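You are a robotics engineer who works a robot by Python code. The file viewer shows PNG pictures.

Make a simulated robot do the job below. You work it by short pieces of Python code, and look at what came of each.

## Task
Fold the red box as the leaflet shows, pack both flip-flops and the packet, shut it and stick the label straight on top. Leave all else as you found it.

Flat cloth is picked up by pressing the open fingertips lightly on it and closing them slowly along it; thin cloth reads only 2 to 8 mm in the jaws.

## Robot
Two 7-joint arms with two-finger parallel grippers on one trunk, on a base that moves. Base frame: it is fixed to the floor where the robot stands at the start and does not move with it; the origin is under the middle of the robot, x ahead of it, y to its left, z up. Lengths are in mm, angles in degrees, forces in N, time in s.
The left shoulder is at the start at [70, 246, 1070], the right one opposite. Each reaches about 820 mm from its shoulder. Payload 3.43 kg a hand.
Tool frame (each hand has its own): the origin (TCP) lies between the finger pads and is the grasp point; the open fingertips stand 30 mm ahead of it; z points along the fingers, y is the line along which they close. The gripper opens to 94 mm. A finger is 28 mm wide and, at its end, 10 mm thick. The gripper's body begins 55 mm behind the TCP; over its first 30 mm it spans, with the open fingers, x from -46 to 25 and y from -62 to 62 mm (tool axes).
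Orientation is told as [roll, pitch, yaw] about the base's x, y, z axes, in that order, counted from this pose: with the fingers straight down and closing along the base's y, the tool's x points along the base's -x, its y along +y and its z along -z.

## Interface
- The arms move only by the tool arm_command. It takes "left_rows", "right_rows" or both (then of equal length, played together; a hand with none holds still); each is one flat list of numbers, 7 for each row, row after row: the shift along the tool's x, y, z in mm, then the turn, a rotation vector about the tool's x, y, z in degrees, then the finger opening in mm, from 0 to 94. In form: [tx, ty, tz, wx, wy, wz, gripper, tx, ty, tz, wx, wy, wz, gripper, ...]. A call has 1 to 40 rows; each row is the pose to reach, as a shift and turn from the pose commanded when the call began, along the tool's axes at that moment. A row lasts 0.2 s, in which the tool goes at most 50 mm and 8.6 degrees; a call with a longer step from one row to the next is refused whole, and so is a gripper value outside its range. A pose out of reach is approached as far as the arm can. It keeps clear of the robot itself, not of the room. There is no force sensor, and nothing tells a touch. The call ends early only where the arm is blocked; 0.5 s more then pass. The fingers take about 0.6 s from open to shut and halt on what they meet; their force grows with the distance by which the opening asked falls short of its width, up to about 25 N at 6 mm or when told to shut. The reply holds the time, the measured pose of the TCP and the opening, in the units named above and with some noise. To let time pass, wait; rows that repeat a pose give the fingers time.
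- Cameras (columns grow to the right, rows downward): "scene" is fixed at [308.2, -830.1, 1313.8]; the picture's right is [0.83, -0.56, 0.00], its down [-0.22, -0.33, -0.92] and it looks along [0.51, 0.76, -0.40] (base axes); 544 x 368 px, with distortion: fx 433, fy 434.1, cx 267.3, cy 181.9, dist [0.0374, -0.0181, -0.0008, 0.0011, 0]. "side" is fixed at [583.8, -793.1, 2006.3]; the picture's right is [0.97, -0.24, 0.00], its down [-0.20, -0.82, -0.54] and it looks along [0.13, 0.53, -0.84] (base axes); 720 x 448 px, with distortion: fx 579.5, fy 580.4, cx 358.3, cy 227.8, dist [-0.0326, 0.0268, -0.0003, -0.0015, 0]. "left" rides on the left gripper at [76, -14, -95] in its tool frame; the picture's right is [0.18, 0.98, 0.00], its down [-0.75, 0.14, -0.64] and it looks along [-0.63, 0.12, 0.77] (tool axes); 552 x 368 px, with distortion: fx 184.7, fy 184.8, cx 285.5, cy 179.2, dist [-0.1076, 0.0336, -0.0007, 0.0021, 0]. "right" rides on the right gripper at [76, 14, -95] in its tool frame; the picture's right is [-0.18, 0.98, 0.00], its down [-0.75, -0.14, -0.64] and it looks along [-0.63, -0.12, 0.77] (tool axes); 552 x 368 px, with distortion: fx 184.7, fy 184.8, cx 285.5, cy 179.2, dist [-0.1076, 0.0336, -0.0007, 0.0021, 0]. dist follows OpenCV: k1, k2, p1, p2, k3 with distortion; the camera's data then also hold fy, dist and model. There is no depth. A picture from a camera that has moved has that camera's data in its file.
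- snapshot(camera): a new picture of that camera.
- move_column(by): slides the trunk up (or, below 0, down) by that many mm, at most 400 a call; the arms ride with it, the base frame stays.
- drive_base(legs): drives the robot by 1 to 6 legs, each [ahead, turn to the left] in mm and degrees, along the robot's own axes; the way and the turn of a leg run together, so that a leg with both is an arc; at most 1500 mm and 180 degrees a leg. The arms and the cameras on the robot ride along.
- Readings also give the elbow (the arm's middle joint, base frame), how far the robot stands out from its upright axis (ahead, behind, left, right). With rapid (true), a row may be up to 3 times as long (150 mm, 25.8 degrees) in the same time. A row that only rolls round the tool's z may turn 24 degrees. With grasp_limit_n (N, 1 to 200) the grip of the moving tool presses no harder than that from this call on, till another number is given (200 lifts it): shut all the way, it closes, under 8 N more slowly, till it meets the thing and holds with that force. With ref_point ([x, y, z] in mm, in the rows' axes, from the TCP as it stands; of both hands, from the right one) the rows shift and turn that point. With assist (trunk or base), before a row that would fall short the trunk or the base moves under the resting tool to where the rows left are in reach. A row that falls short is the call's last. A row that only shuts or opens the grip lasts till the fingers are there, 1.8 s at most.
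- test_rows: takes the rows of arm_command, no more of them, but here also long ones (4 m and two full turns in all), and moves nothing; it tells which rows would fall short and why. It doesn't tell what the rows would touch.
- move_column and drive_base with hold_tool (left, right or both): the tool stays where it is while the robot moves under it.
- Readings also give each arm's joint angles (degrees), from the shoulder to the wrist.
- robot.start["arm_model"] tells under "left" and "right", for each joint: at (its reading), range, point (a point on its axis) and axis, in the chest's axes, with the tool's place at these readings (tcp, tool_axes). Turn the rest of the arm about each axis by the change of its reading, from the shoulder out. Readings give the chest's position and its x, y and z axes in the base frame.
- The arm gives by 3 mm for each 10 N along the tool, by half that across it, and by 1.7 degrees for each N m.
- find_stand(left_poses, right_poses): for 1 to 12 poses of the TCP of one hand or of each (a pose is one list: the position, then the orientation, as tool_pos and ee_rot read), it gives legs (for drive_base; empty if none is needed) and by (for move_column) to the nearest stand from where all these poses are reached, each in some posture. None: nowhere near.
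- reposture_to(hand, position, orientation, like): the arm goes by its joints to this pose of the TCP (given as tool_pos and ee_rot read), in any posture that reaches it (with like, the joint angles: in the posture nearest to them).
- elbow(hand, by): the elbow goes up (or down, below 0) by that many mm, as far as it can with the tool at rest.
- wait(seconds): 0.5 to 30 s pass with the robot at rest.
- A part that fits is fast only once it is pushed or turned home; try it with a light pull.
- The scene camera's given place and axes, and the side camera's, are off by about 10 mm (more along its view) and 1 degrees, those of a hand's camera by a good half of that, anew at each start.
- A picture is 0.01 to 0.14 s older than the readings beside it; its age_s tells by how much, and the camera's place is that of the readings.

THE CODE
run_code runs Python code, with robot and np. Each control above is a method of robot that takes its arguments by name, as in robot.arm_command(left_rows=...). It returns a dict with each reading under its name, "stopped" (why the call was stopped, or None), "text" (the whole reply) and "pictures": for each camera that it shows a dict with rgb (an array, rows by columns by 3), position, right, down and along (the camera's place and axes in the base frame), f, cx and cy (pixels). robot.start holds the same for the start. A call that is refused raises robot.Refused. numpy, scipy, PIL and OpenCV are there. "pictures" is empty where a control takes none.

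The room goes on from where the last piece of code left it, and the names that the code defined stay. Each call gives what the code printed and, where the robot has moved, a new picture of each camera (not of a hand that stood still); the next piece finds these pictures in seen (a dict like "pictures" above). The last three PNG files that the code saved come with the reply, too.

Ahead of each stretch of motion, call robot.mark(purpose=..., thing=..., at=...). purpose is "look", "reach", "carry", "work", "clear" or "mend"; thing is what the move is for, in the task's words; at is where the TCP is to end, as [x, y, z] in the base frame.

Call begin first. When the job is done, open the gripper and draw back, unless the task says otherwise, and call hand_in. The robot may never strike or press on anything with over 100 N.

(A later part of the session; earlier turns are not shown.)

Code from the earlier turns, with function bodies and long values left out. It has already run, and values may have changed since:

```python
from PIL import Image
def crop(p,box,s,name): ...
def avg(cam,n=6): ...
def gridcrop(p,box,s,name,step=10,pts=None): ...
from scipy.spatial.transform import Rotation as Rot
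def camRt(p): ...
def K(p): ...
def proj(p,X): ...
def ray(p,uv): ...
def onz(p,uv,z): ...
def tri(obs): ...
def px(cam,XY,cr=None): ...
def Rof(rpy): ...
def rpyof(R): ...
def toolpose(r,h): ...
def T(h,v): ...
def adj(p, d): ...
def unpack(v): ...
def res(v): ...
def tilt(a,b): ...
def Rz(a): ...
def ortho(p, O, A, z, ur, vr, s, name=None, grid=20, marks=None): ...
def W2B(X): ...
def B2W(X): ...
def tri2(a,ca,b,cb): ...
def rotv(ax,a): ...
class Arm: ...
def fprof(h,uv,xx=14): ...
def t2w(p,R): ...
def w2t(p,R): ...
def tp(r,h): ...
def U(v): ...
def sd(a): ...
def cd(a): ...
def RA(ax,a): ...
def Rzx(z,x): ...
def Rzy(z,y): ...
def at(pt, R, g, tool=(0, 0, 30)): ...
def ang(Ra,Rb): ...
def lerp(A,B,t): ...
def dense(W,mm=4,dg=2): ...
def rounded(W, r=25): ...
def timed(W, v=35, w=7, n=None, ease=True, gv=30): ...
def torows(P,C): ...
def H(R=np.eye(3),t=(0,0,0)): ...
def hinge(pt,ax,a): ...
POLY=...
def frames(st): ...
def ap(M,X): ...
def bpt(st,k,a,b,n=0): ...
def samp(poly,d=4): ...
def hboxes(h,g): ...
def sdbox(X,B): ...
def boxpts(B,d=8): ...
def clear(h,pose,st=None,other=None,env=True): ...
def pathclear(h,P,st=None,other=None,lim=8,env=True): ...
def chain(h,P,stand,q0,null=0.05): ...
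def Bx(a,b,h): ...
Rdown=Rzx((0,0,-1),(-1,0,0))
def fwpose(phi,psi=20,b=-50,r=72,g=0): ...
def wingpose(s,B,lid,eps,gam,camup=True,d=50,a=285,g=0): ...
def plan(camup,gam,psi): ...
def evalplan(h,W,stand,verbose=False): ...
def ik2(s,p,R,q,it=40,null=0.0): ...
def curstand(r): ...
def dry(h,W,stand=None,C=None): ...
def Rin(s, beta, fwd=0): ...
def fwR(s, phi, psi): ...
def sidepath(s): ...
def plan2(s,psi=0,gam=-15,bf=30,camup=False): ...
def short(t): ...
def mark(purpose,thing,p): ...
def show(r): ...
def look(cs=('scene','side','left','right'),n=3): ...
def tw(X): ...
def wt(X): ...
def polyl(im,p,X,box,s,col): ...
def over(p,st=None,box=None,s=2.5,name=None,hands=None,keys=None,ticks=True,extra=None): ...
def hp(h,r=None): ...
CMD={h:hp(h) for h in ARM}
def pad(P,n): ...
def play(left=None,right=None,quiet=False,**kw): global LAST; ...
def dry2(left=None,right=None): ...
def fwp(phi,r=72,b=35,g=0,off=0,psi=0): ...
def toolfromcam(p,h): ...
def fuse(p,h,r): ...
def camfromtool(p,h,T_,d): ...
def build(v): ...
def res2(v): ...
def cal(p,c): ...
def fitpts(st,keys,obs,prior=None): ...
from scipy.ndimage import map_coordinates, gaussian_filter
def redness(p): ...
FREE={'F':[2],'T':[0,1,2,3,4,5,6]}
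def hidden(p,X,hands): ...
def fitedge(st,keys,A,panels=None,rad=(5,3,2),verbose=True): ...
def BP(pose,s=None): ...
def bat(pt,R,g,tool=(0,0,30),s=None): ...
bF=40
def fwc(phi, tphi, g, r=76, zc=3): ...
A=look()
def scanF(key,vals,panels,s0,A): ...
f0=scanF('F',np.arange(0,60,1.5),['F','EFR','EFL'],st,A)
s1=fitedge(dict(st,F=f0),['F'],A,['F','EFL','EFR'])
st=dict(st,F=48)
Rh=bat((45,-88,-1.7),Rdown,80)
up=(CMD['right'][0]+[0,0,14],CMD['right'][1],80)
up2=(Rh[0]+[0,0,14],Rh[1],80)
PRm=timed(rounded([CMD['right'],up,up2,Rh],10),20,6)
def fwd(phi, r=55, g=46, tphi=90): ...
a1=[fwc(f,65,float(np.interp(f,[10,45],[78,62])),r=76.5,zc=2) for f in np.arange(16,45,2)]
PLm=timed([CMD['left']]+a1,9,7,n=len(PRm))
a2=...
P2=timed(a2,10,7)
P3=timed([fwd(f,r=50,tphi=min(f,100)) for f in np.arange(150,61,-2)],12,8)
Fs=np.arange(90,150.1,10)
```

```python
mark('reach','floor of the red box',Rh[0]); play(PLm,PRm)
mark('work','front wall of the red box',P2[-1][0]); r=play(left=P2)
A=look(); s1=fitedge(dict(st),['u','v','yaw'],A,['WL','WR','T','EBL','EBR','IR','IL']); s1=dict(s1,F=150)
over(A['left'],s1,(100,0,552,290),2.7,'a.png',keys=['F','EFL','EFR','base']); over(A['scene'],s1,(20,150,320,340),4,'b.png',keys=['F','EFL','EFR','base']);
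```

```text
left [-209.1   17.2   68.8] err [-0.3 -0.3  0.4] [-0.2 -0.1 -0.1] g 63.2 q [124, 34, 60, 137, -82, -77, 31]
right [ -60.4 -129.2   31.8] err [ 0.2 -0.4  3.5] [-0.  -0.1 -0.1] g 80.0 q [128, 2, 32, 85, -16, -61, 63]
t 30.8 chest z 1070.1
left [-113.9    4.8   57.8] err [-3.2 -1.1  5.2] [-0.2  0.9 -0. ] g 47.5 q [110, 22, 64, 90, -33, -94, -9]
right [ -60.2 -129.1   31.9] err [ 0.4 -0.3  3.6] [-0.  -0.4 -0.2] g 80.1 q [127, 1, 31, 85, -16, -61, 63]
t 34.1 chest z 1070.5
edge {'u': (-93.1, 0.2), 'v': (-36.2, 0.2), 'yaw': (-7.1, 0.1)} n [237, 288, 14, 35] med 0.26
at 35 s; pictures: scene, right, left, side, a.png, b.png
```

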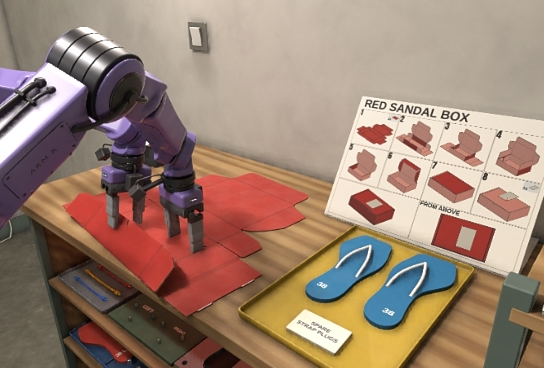

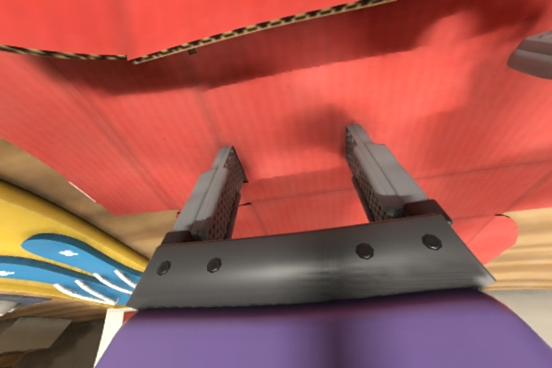

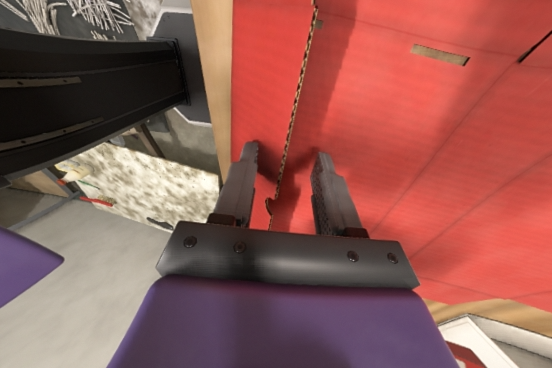

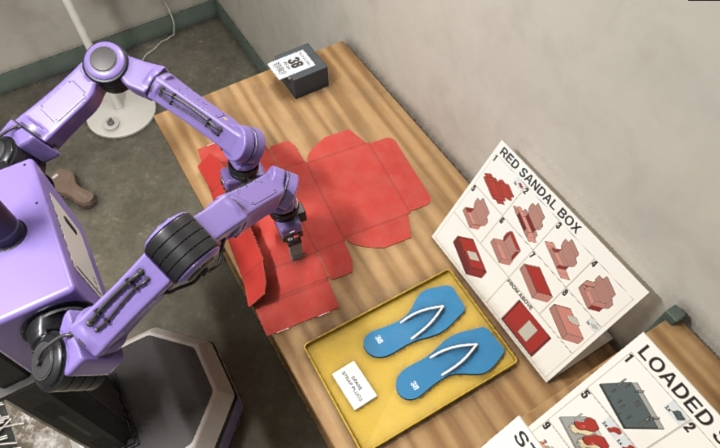

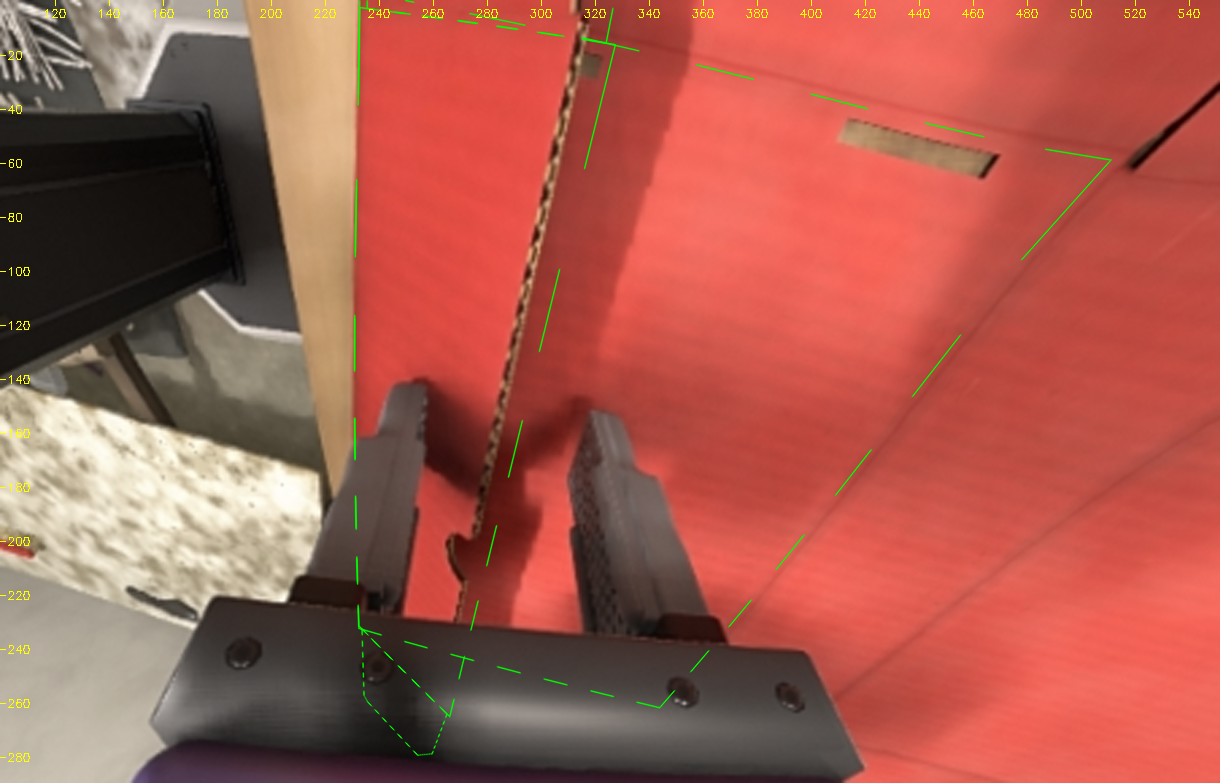

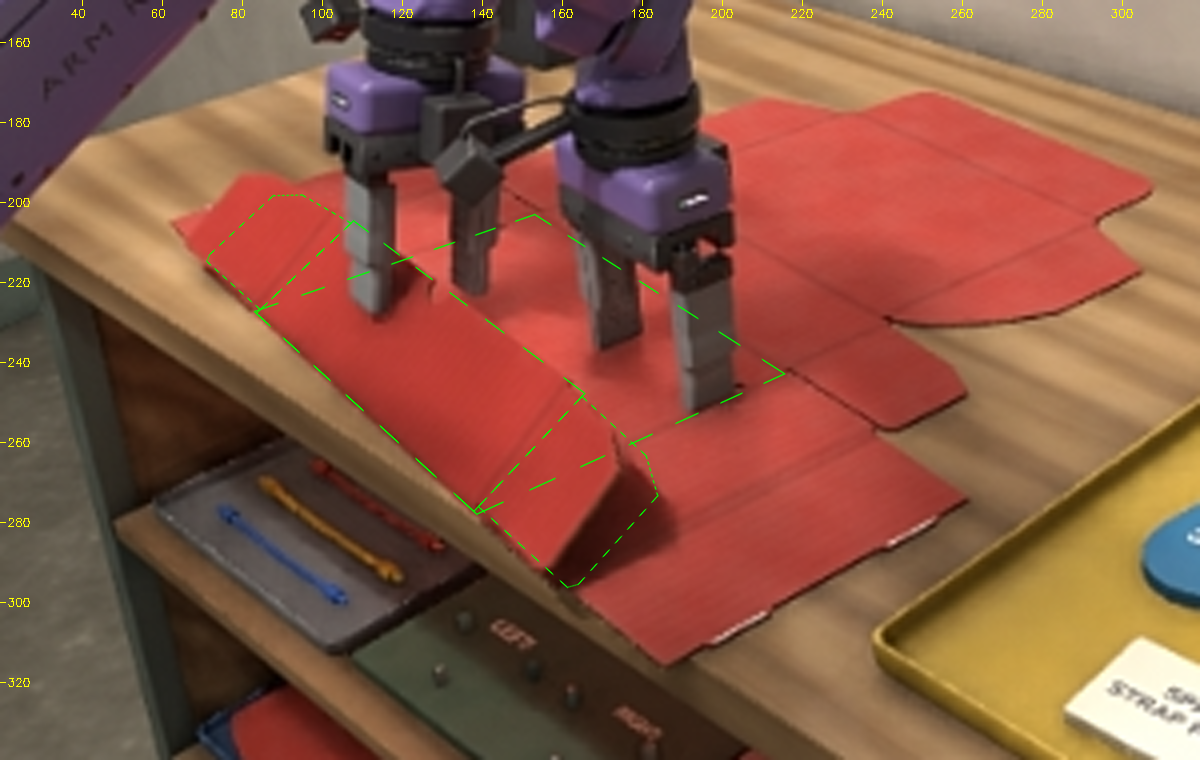

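```python
Adeep=A; cs=(20,150,4); st=dict(st,u=s1['u'],v=s1['v'],yaw=s1['yaw'])
s2_=fitpts(dict(st,F=140,EFR=-10,EFL=-10),['F','EFR','EFL'],[(A['scene'],'F',(-166,-134),px(0,(570,383),cs)),(A['scene'],'EFR',(-149,-222),px(0,(621,468),cs)),(A['scene'],'EFR',(-96,-221),px(0,(546,571),cs)),(A['scene'],'EFL',(-149,222),px(0,(243,174),cs)),(A['scene'],'EFL',(-96,221),px(0,(186,246),cs)),(A['right'],'F',(-166,-134),np.array([133,60.])),(A['left'],'F',(-166,134),np.array([316,10.]))])
P3=timed([CMD['left']]+[fwd(f,r=50,tphi=min(f,100)) for f in np.arange(146,88,-2)]+[fwc(f,f if f>68 else 68,float(np.interp(f,[45,90],[62,46])),r=75.5,zc=4) for f in np.arange(86,53,-2)],12,8)
mark('work','front wall of the red box',P3[-1][0]); r=play(left=P3)
A=look(); f0=scanF('F',np.arange(50,95,1.5),['F'],st,A); s1=fitedge(dict(st,F=f0),['F','EFR','EFL'],A,['F','EFL','EFR'])
over(A['left'],s1,(150,0,552,290),3,'a.png'); over(A['scene'],s1,(20,150,320,340),4,'b.png');over(A['side'],s1,(160,110,440,340),4,'c.png'); pathclear('left',[hp('left')],s1,lim=40)
```

```text
fit {'F': 142.6, 'EFR': -12.3, 'EFL': -11.8} rms 1.41
left [-197.7   16.2   75.2] err [-0.  -0.9 -1. ] [-0.1 -0.2  0.2] g 58.5 q [126, 34, 60, 133, -76, -75, 24]
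right [ -60.  -129.1   31.8] err [ 0.6 -0.4  3.5] [ 0.1 -0.1 -0.3] g 79.8 q [128, 2, 32, 85, -16, -61, 63]
t 37.9 chest z 1069.3
edge {'F': (72.4, 0.2), 'EFR': (-1.7, 0.5), 'EFL': (0.1, 0.7)} n [76, 43, 23, 0] med 0.76
left 1 clear: tip-/F 21.9@0, fin-/F 24.1@0, fin+/F 32.0@0, tip+/F 32.1@0, tip-/table 37.3@0
at 38 s; pictures: scene, left, side, a.png, b.png, c.png
```

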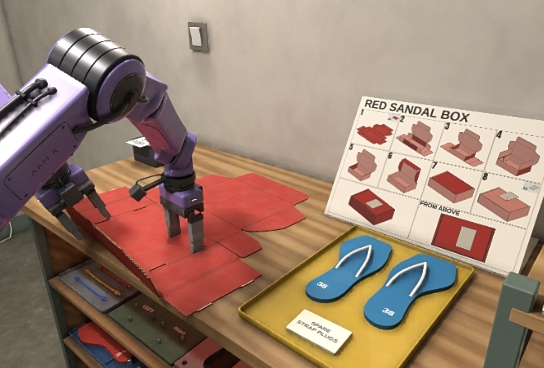

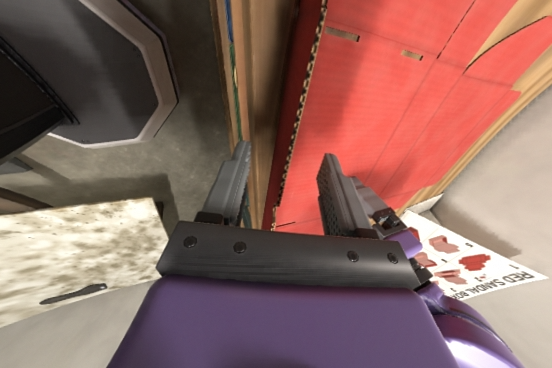

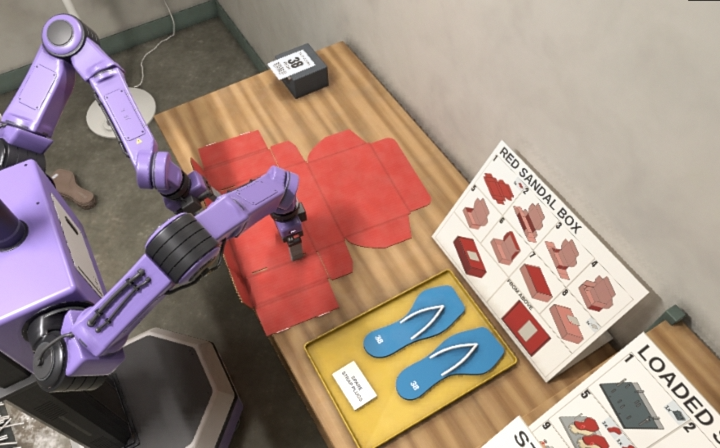

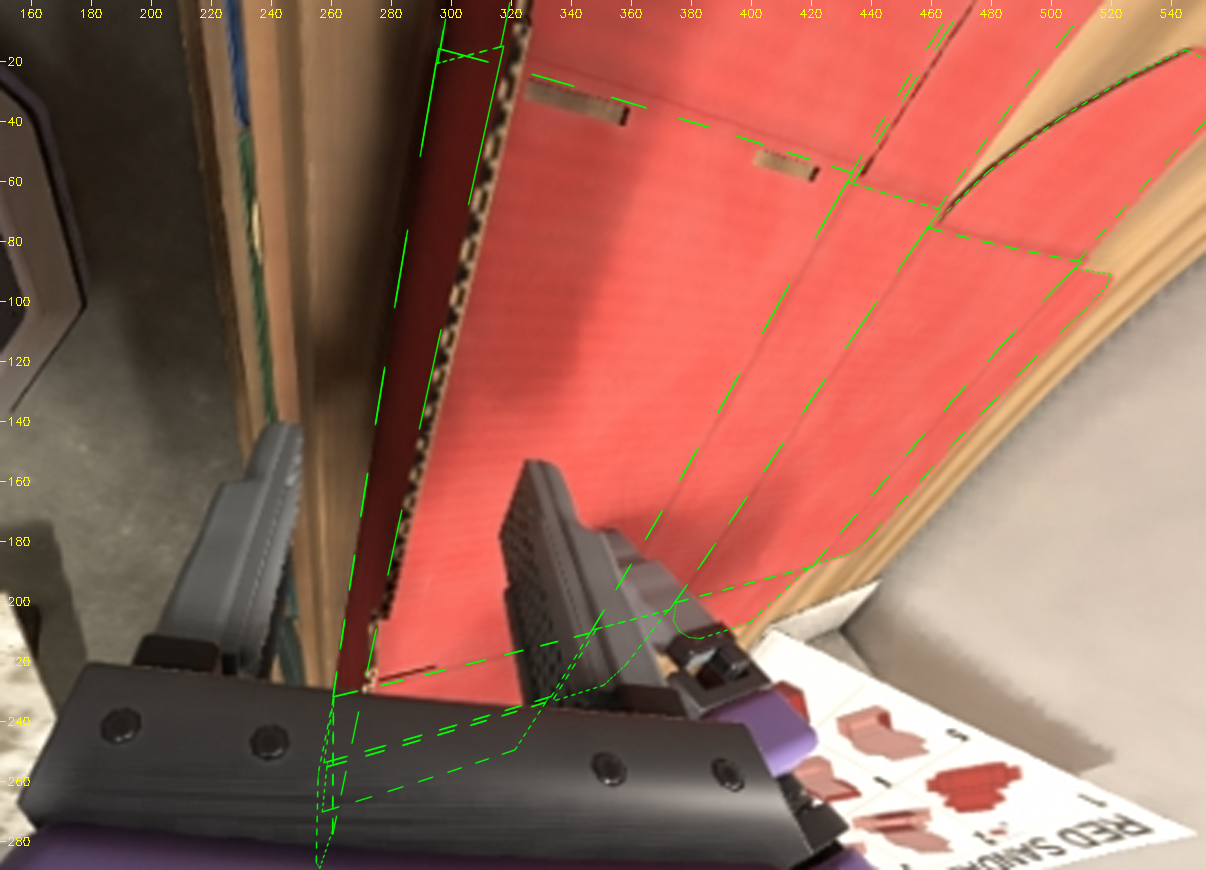

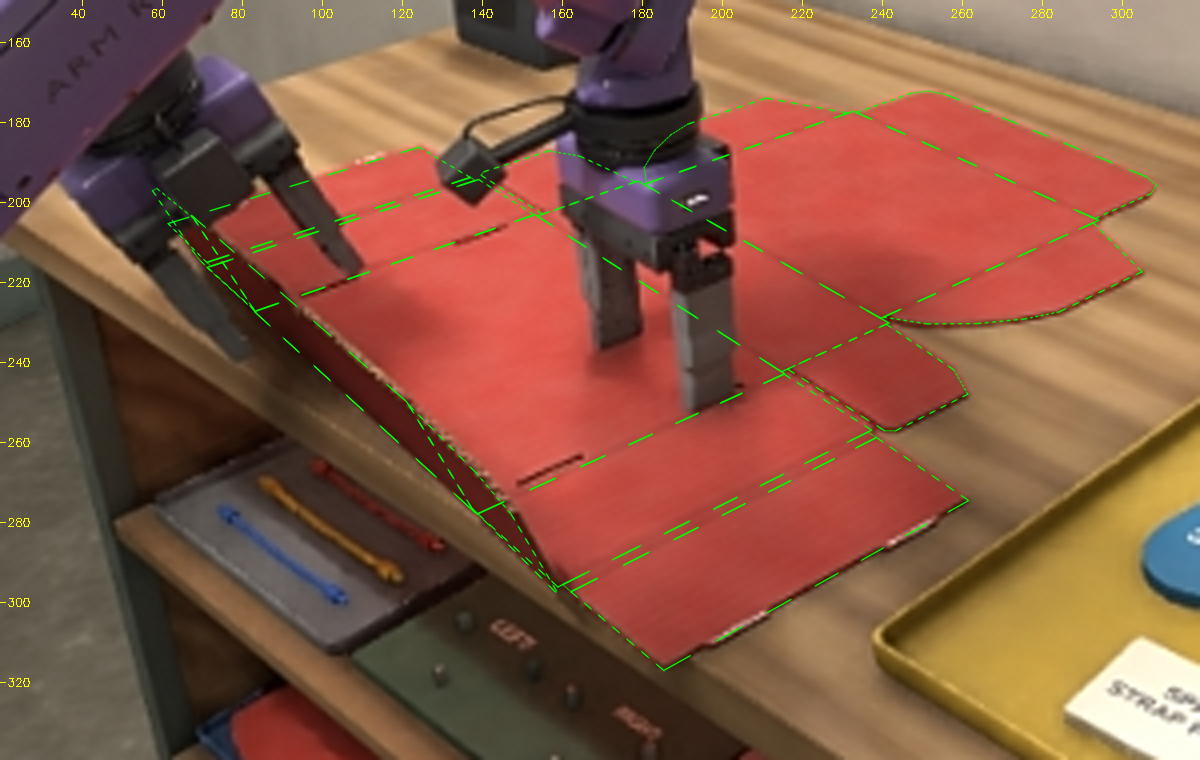

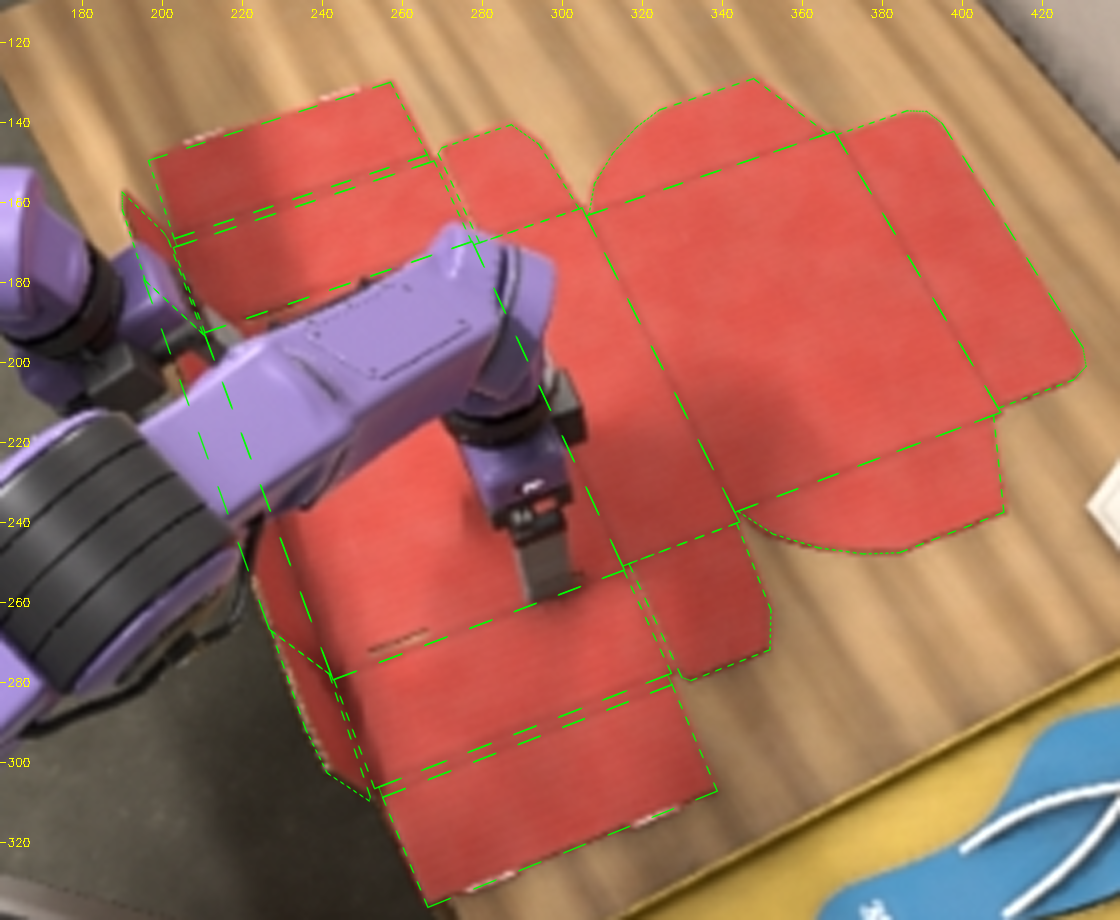

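```python
st=dict(s1,EFR=0,EFL=0,F=73)
a2=[CMD['left']]+[fwc(f,max(f,68),float(np.interp(f,[45,90],[62,46])),r=75.5,zc=14) for f in np.arange(60,90,2)]+[fwd(f,r=60,tphi=float(np.interp(f,[90,100,135,160],[90,98,98,92]))) for f in np.arange(90,158.1,2)]
P2=timed(a2,11,7); print(len(P2),dry2(P2))
mark('work','front wall of the red box',P2[-1][0]); r=play(left=P2)
A=look(); s1=dict(st,F=152,EFR=-20,EFL=-20)
over(A['left'],s1,(100,0,552,290),2.7,'a.png',keys=['F','EFL','EFR','base']); over(A['scene'],s1,(20,150,320,340),4,'b.png',keys=['F','EFL','EFR','base']); over(A['right'],s1,(0,0,552,260),2.5,'c.png',keys=['F','EFL','EFR','base']);
```

```text
14 every row is in reach
left [-103.2    5.4   62.5] err [-3.6  0.5  8.9] [-0.1  1.1 -0.3] g 48.4 q [112, 23, 63, 93, -40, -89, -9]
right [ -60.3 -129.    31.9] err [ 0.2 -0.3  3.6] [-0.  -0.4 -0. ] g 79.8 q [128, 1, 31, 85, -16, -61, 63]
t 41.2 chest z 1069.8
at 43 s; pictures: scene, left, side, a.png, b.png, c.png
```

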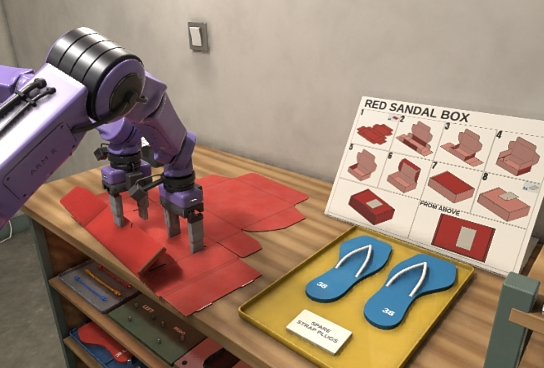

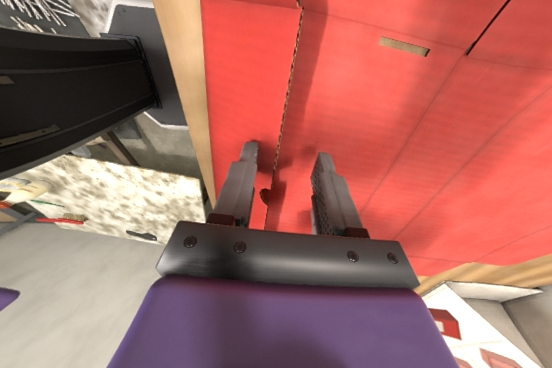

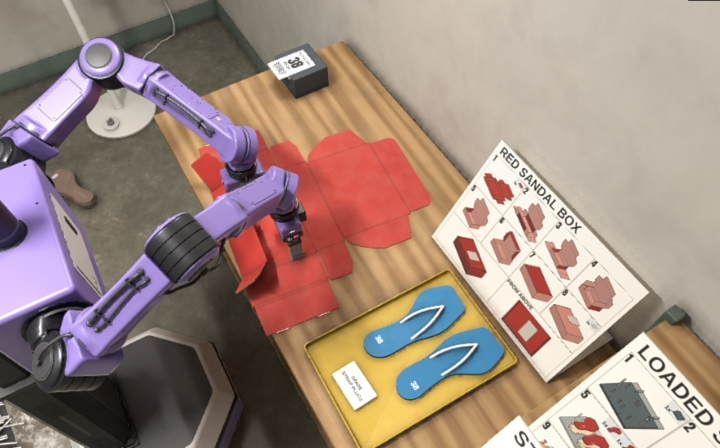

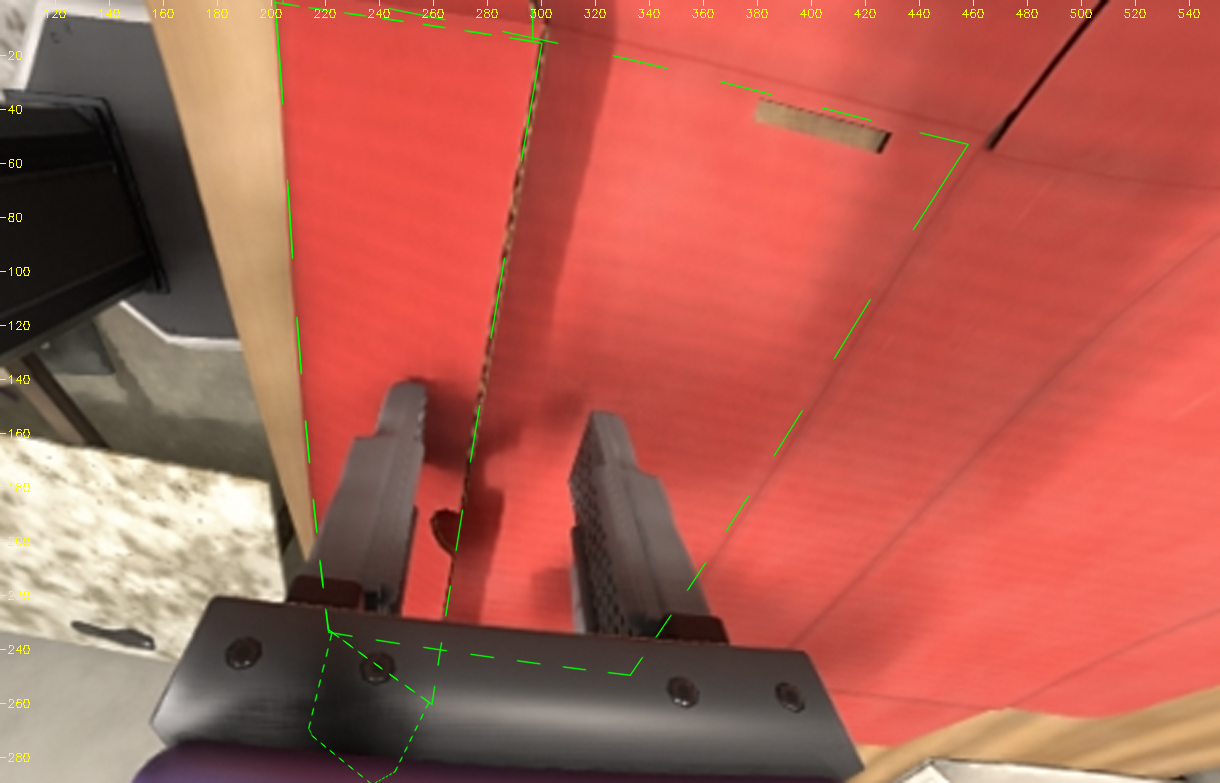

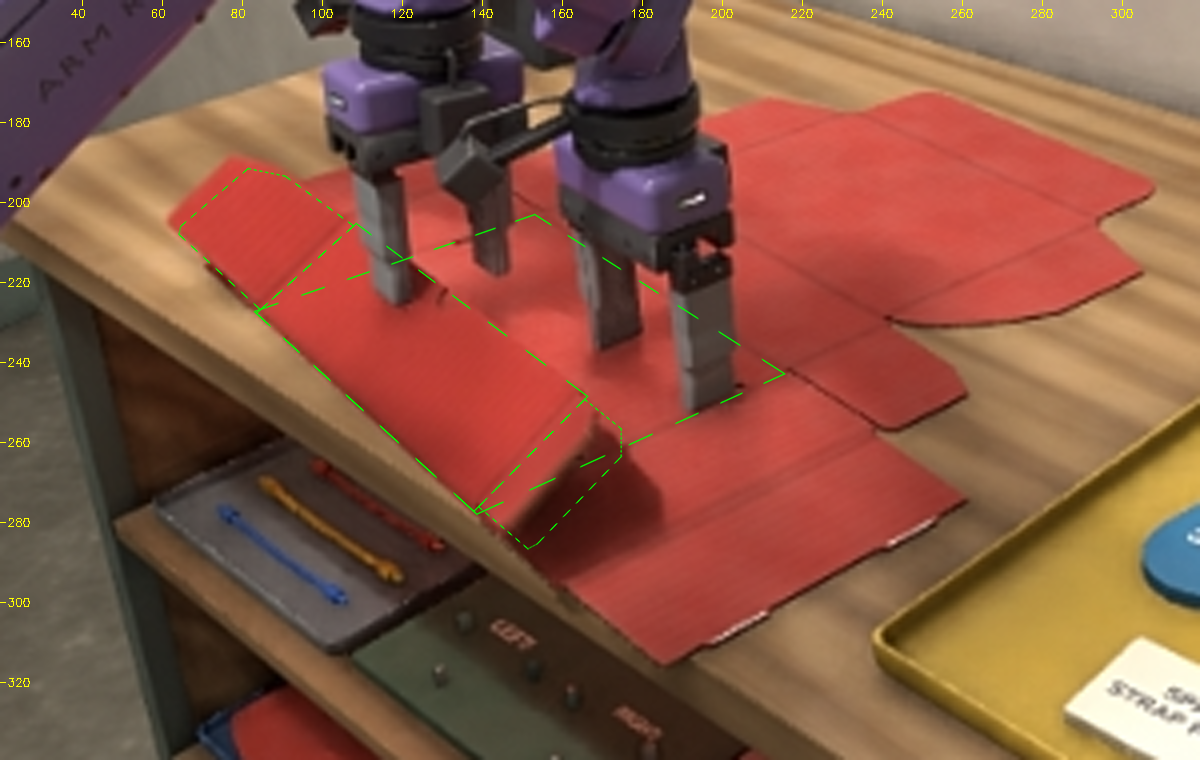

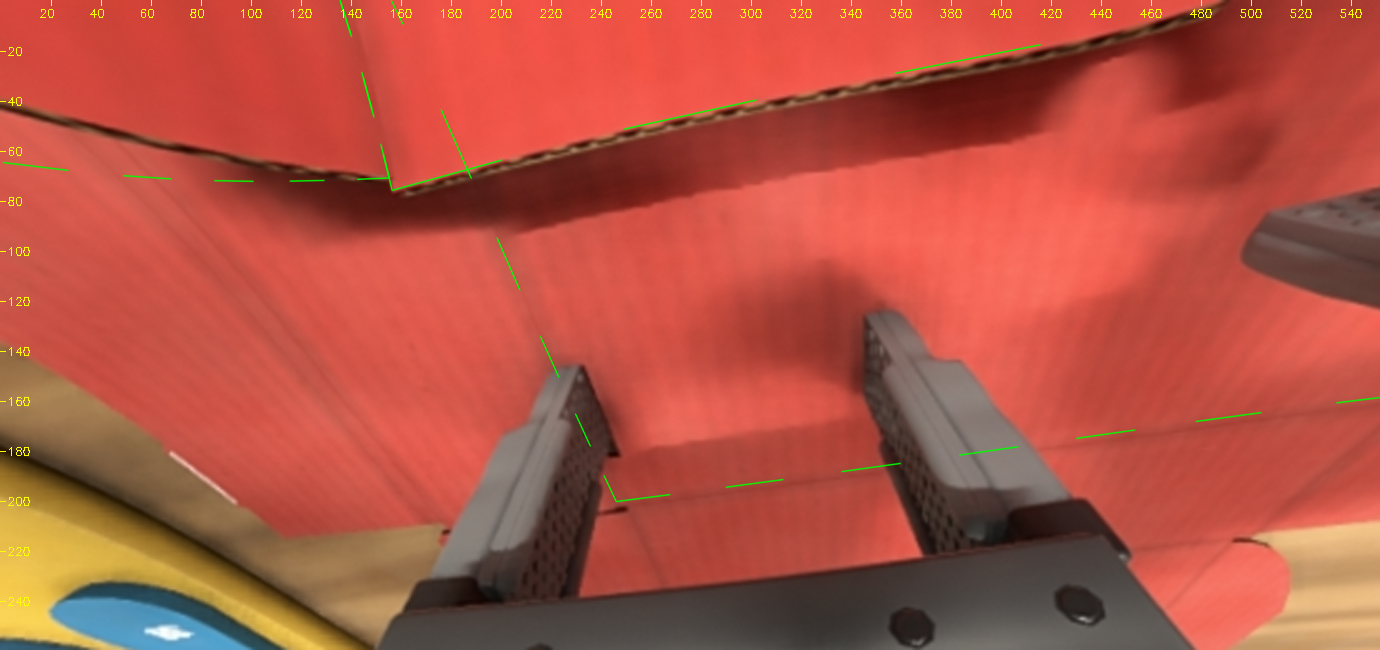

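```python
for i in range(3):
    r=robot.wait(seconds=5); LAST=r
    p,R=tp(r,'left'); print(r['time_s'],np.round(p-CMD['left'][0],1),np.round(np.degrees(Rot.from_matrix(R@CMD['left'][1].T).as_rotvec()),1),r['left_gripper_width'],r['left_joint angles'])
A2=look(); 
over(A2['scene'],s1,(20,150,320,340),4,'b.png',keys=['F','EFL','EFR','base']); over(A2['right'],s1,(0,0,552,260),2.5,'c.png',keys=['F','EFL','EFR','base']);
```

```text
48.2 [-1.8 -1.1  3.6] [-0.1  0.5 -0.3] 47.5 [111.8, 23.1, 63.2, 93.6, -41.7, -87.5, -8.8]
53.2 [-1.8 -1.1  3.5] [-0.1  0.5 -0.3] 47.3 [111.8, 23.1, 63.2, 93.6, -41.8, -87.4, -8.7]
58.2 [-1.7 -1.1  3.4] [-0.1  0.5 -0.3] 47.3 [111.8, 23.1, 63.2, 93.6, -41.8, -87.4, -8.7]
at 58 s; pictures: scene, side, b.png, c.png
```

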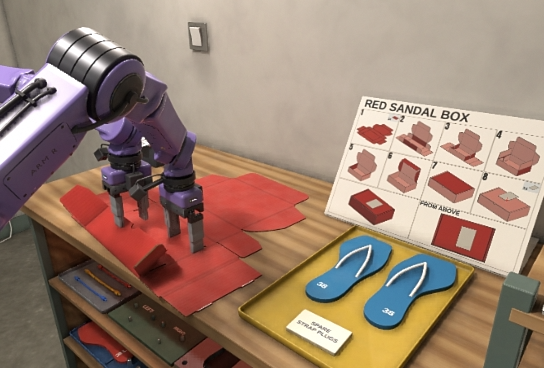

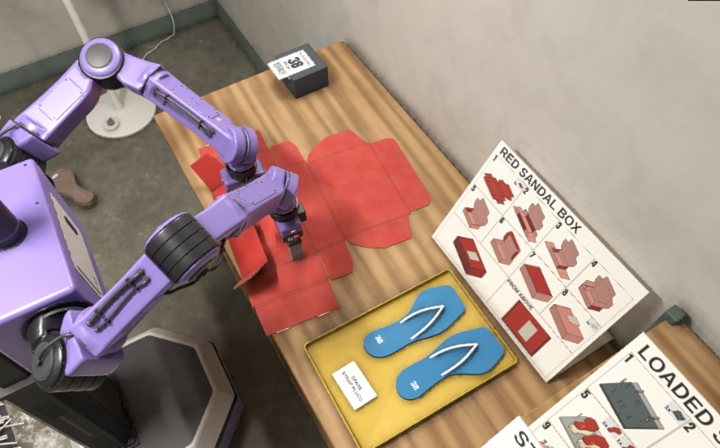

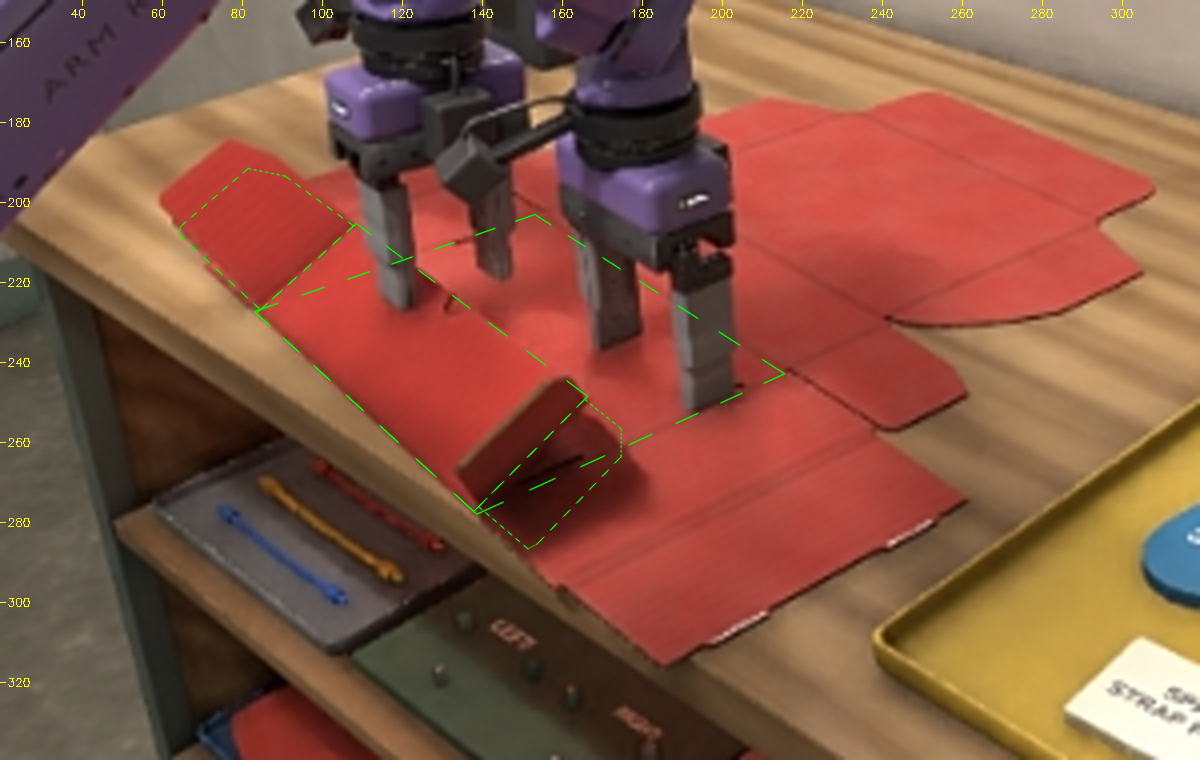

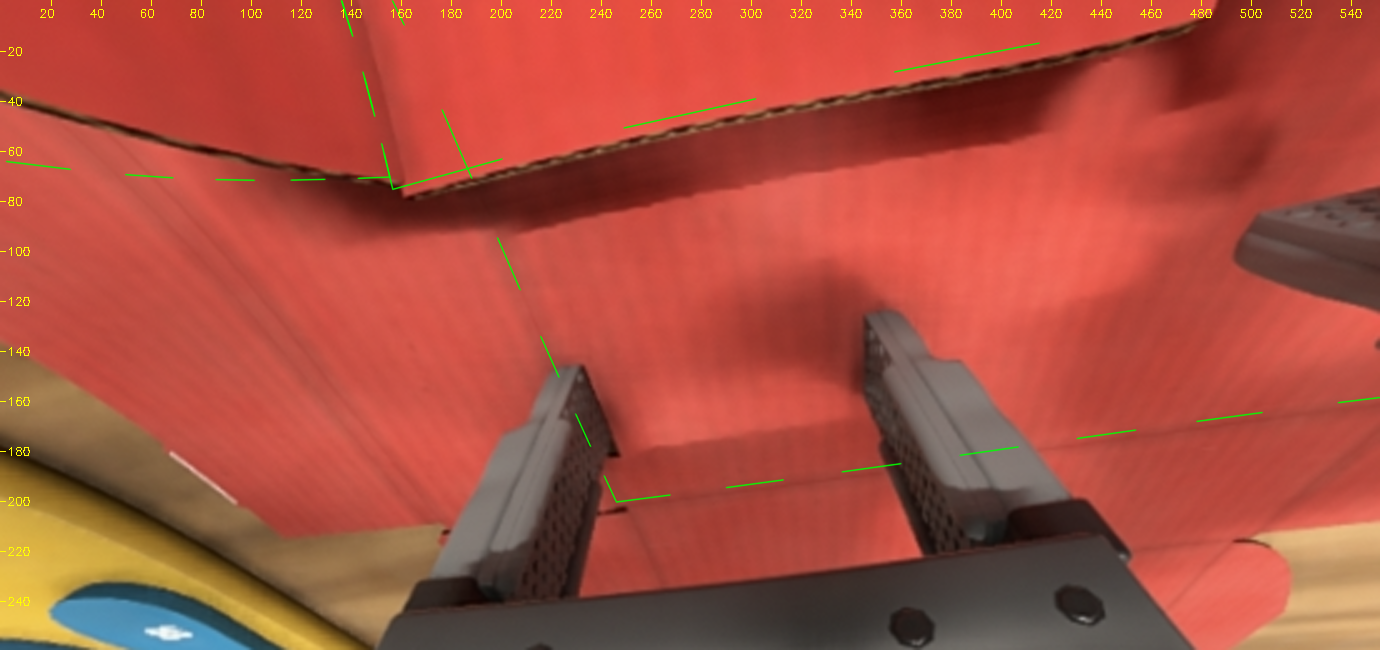

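```python
cs=(20,150,4)
s2_=fitpts(dict(st,F=155,EFR=-45,EFL=-45),['F','EFR','EFL'],[(A2['scene'],'EFR',(-96,-221),px(0,(458,470),cs)),(A2['scene'],'EFR',(-149,-222),px(0,(553,380),cs)),(A2['scene'],'EFL',(-149,222),px(0,(231,140),cs)),(A2['scene'],'EFL',(-96,221),px(0,(160,200),cs)),(A2['right'],'F',(-166,-134),px(0,(405,197),(0,0,2.5))),(A2['scene'],'F',(-166,-134),px(0,(588,405),cs))])
P3=timed([CMD['left']]+[fwd(f,r=60,tphi=float(np.interp(f,[90,100,135,160],[90,98,98,92]))) for f in np.arange(154,89,-2)]+[fwc(f,float(np.interp(f,[74,90],[84,90])),46,r=75.5,zc=14) for f in np.arange(88,73,-2)],12,8)
mark('work','front wall of the red box',P3[-1][0]); r=play(left=P3)
A=look(); f0=scanF('F',np.arange(70,110,1.5),['F'],st,A); s1=fitedge(dict(st,F=f0),['F','EFR','EFL'],A,['F','EFL','EFR'])
over(A['left'],s1,(150,0,552,290),3,'a.png'); over(A['scene'],s1,(20,150,320,340),4,'b.png');over(A['side'],s1,(160,110,440,340),4,'c.png'); pathclear('left',[hp('left')],s1,lim=40)
```

```text
fit {'F': 154.1, 'EFR': -51.8, 'EFL': -48.7} rms 0.6
left [-179.8   15.7   89.4] err [-1.   1.  -0.2] [-0.  -0.2 -0. ] g 46.8 q [122, 32, 63, 119, -52, -82, 6]
right [ -60.1 -129.1   31.8] err [ 0.5 -0.3  3.5] [ 0.   0.1 -0.1] g 79.8 q [128, 2, 32, 85, -16, -61, 63]
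t 60.7 chest z 1071.2
edge {'F': (90.6, 0.2), 'EFR': (-3.2, 0.6), 'EFL': (-25.3, 0.5)} n [64, 18, 29, 0] med 0.49
left 1 clear: tip-/F 21.0@0, tip+/F 21.5@0, fin+/F 23.6@0, fin-/F 25.2@0
at 61 s; pictures: scene, left, side, a.png, b.png, c.png
```

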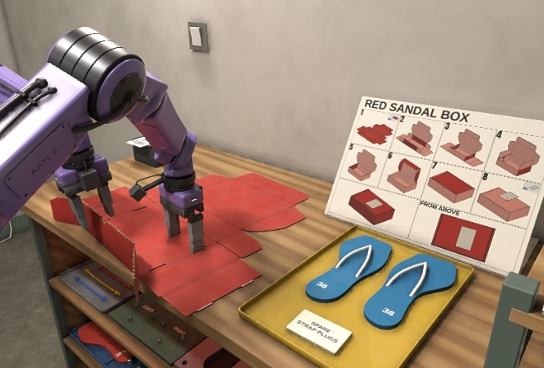

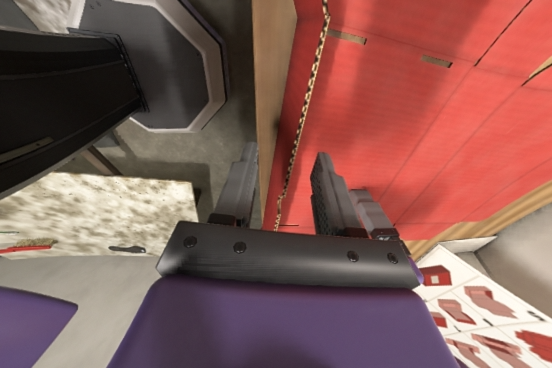

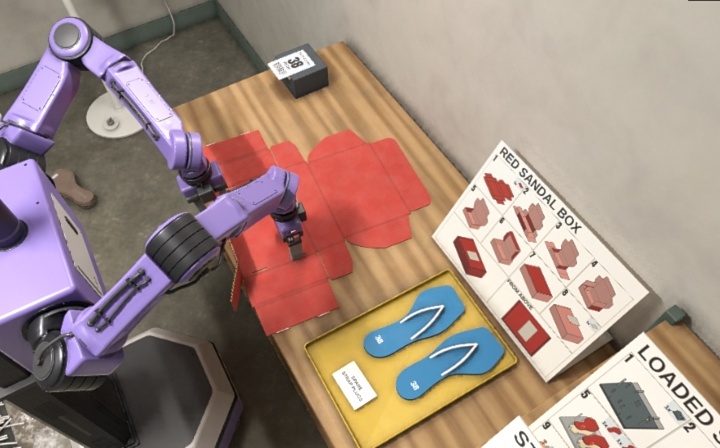

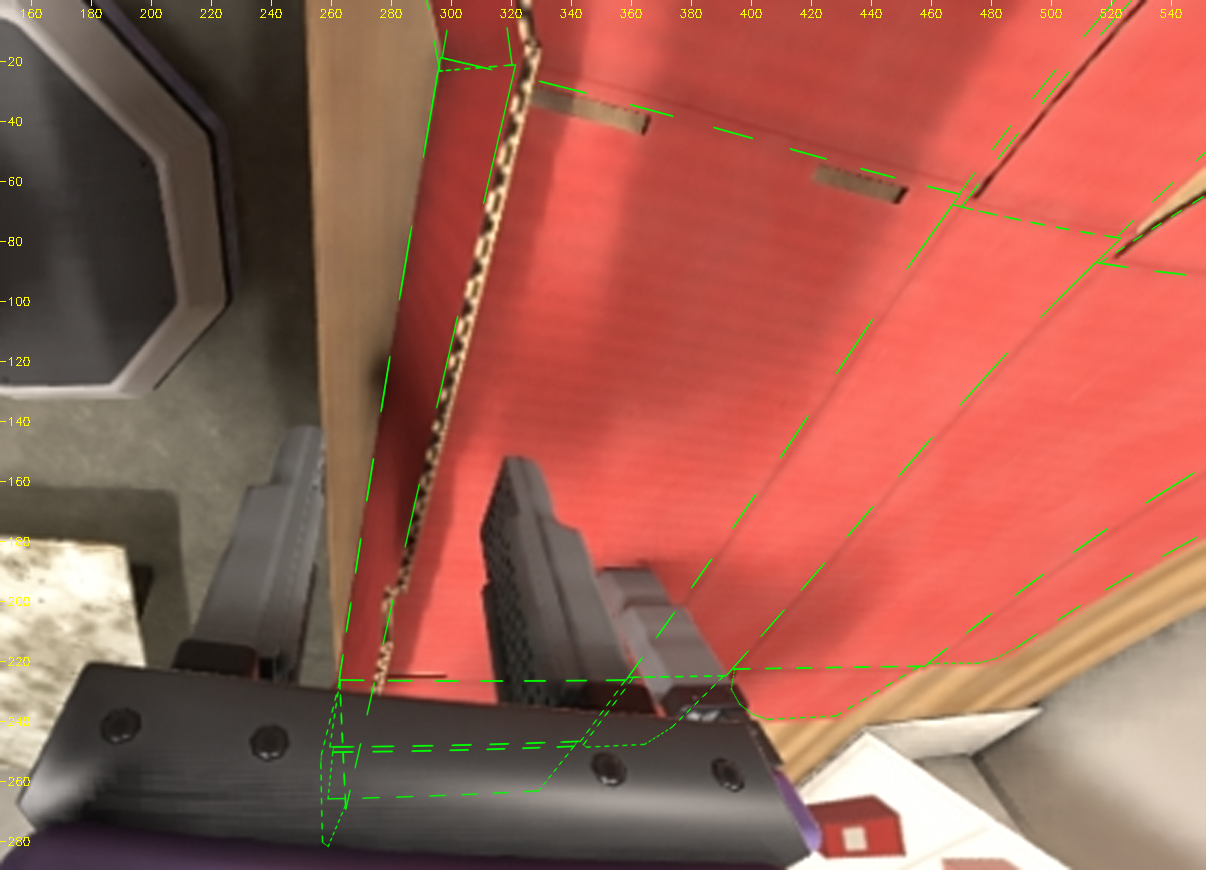

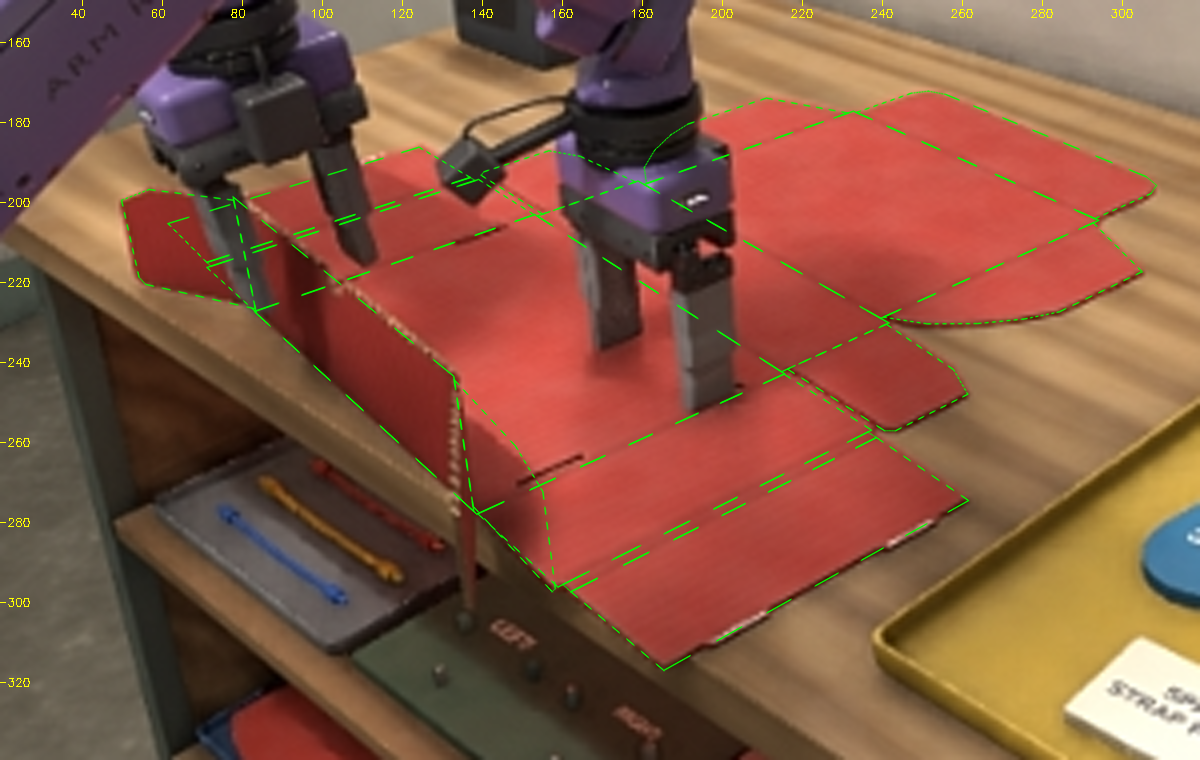

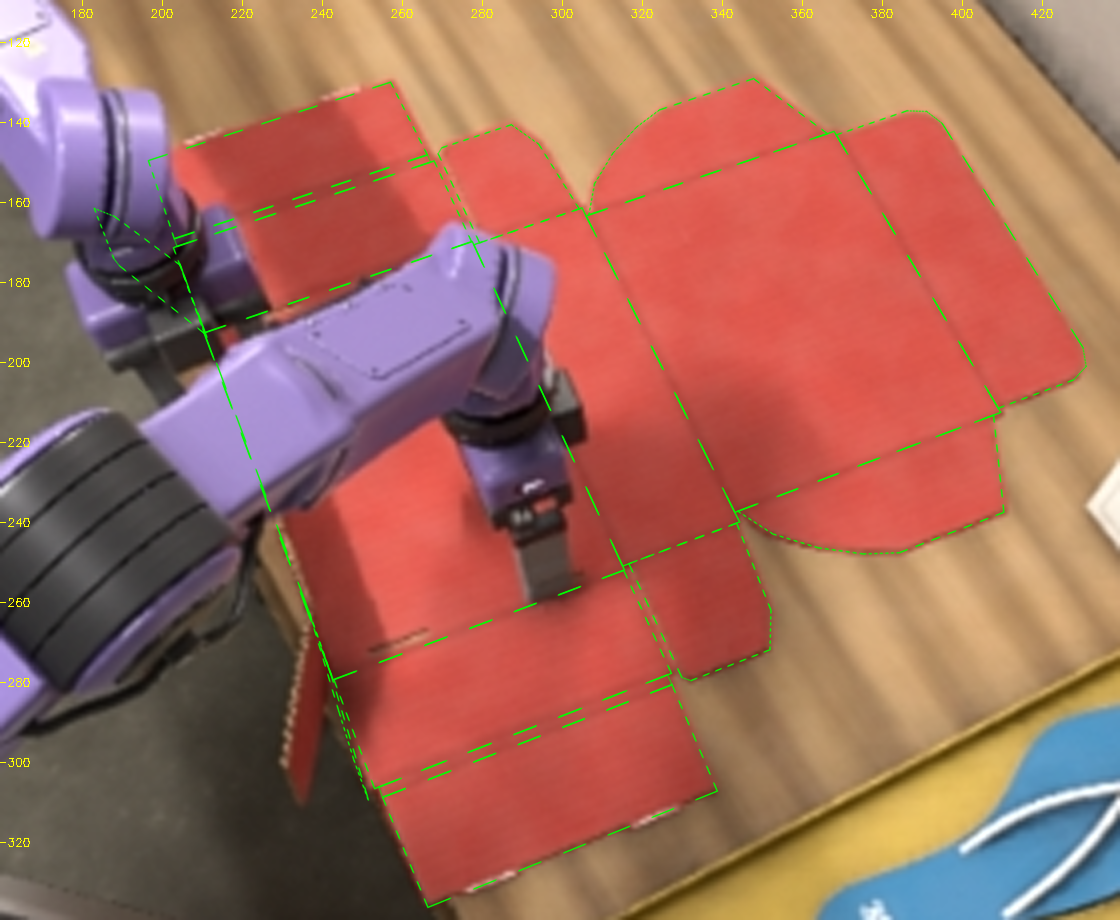

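```python
st=dict(s1,EFR=-26)
st=fitedge(st,['F','EFR','EFL'],A,['F','EFL','EFR'])
for i in range(2):
    r=robot.wait(seconds=10); LAST=r
    A3=look(); s3=fitedge(st,['F','EFR','EFL'],A3,['F','EFL','EFR'])
im=np.hstack([over(X['left'],None,(240,0,360,240),4) for X in (A,A3)]); Image.fromarray(im).save('a.png')
```

```text
edge {'F': (90.8, 0.2), 'EFR': (-25.5, 0.4), 'EFL': (-25.6, 0.5)} n [80, 38, 29, 0] med 0.52
edge {'F': (90.5, 0.1), 'EFR': (-25.2, 0.4), 'EFL': (-25.3, 0.5)} n [81, 36, 28, 0] med 0.48
edge {'F': (90.5, 0.1), 'EFR': (-25.2, 0.4), 'EFL': (-25.3, 0.5)} n [79, 36, 28, 0] med 0.5
at 81 s; pictures: scene, side, a.png
```

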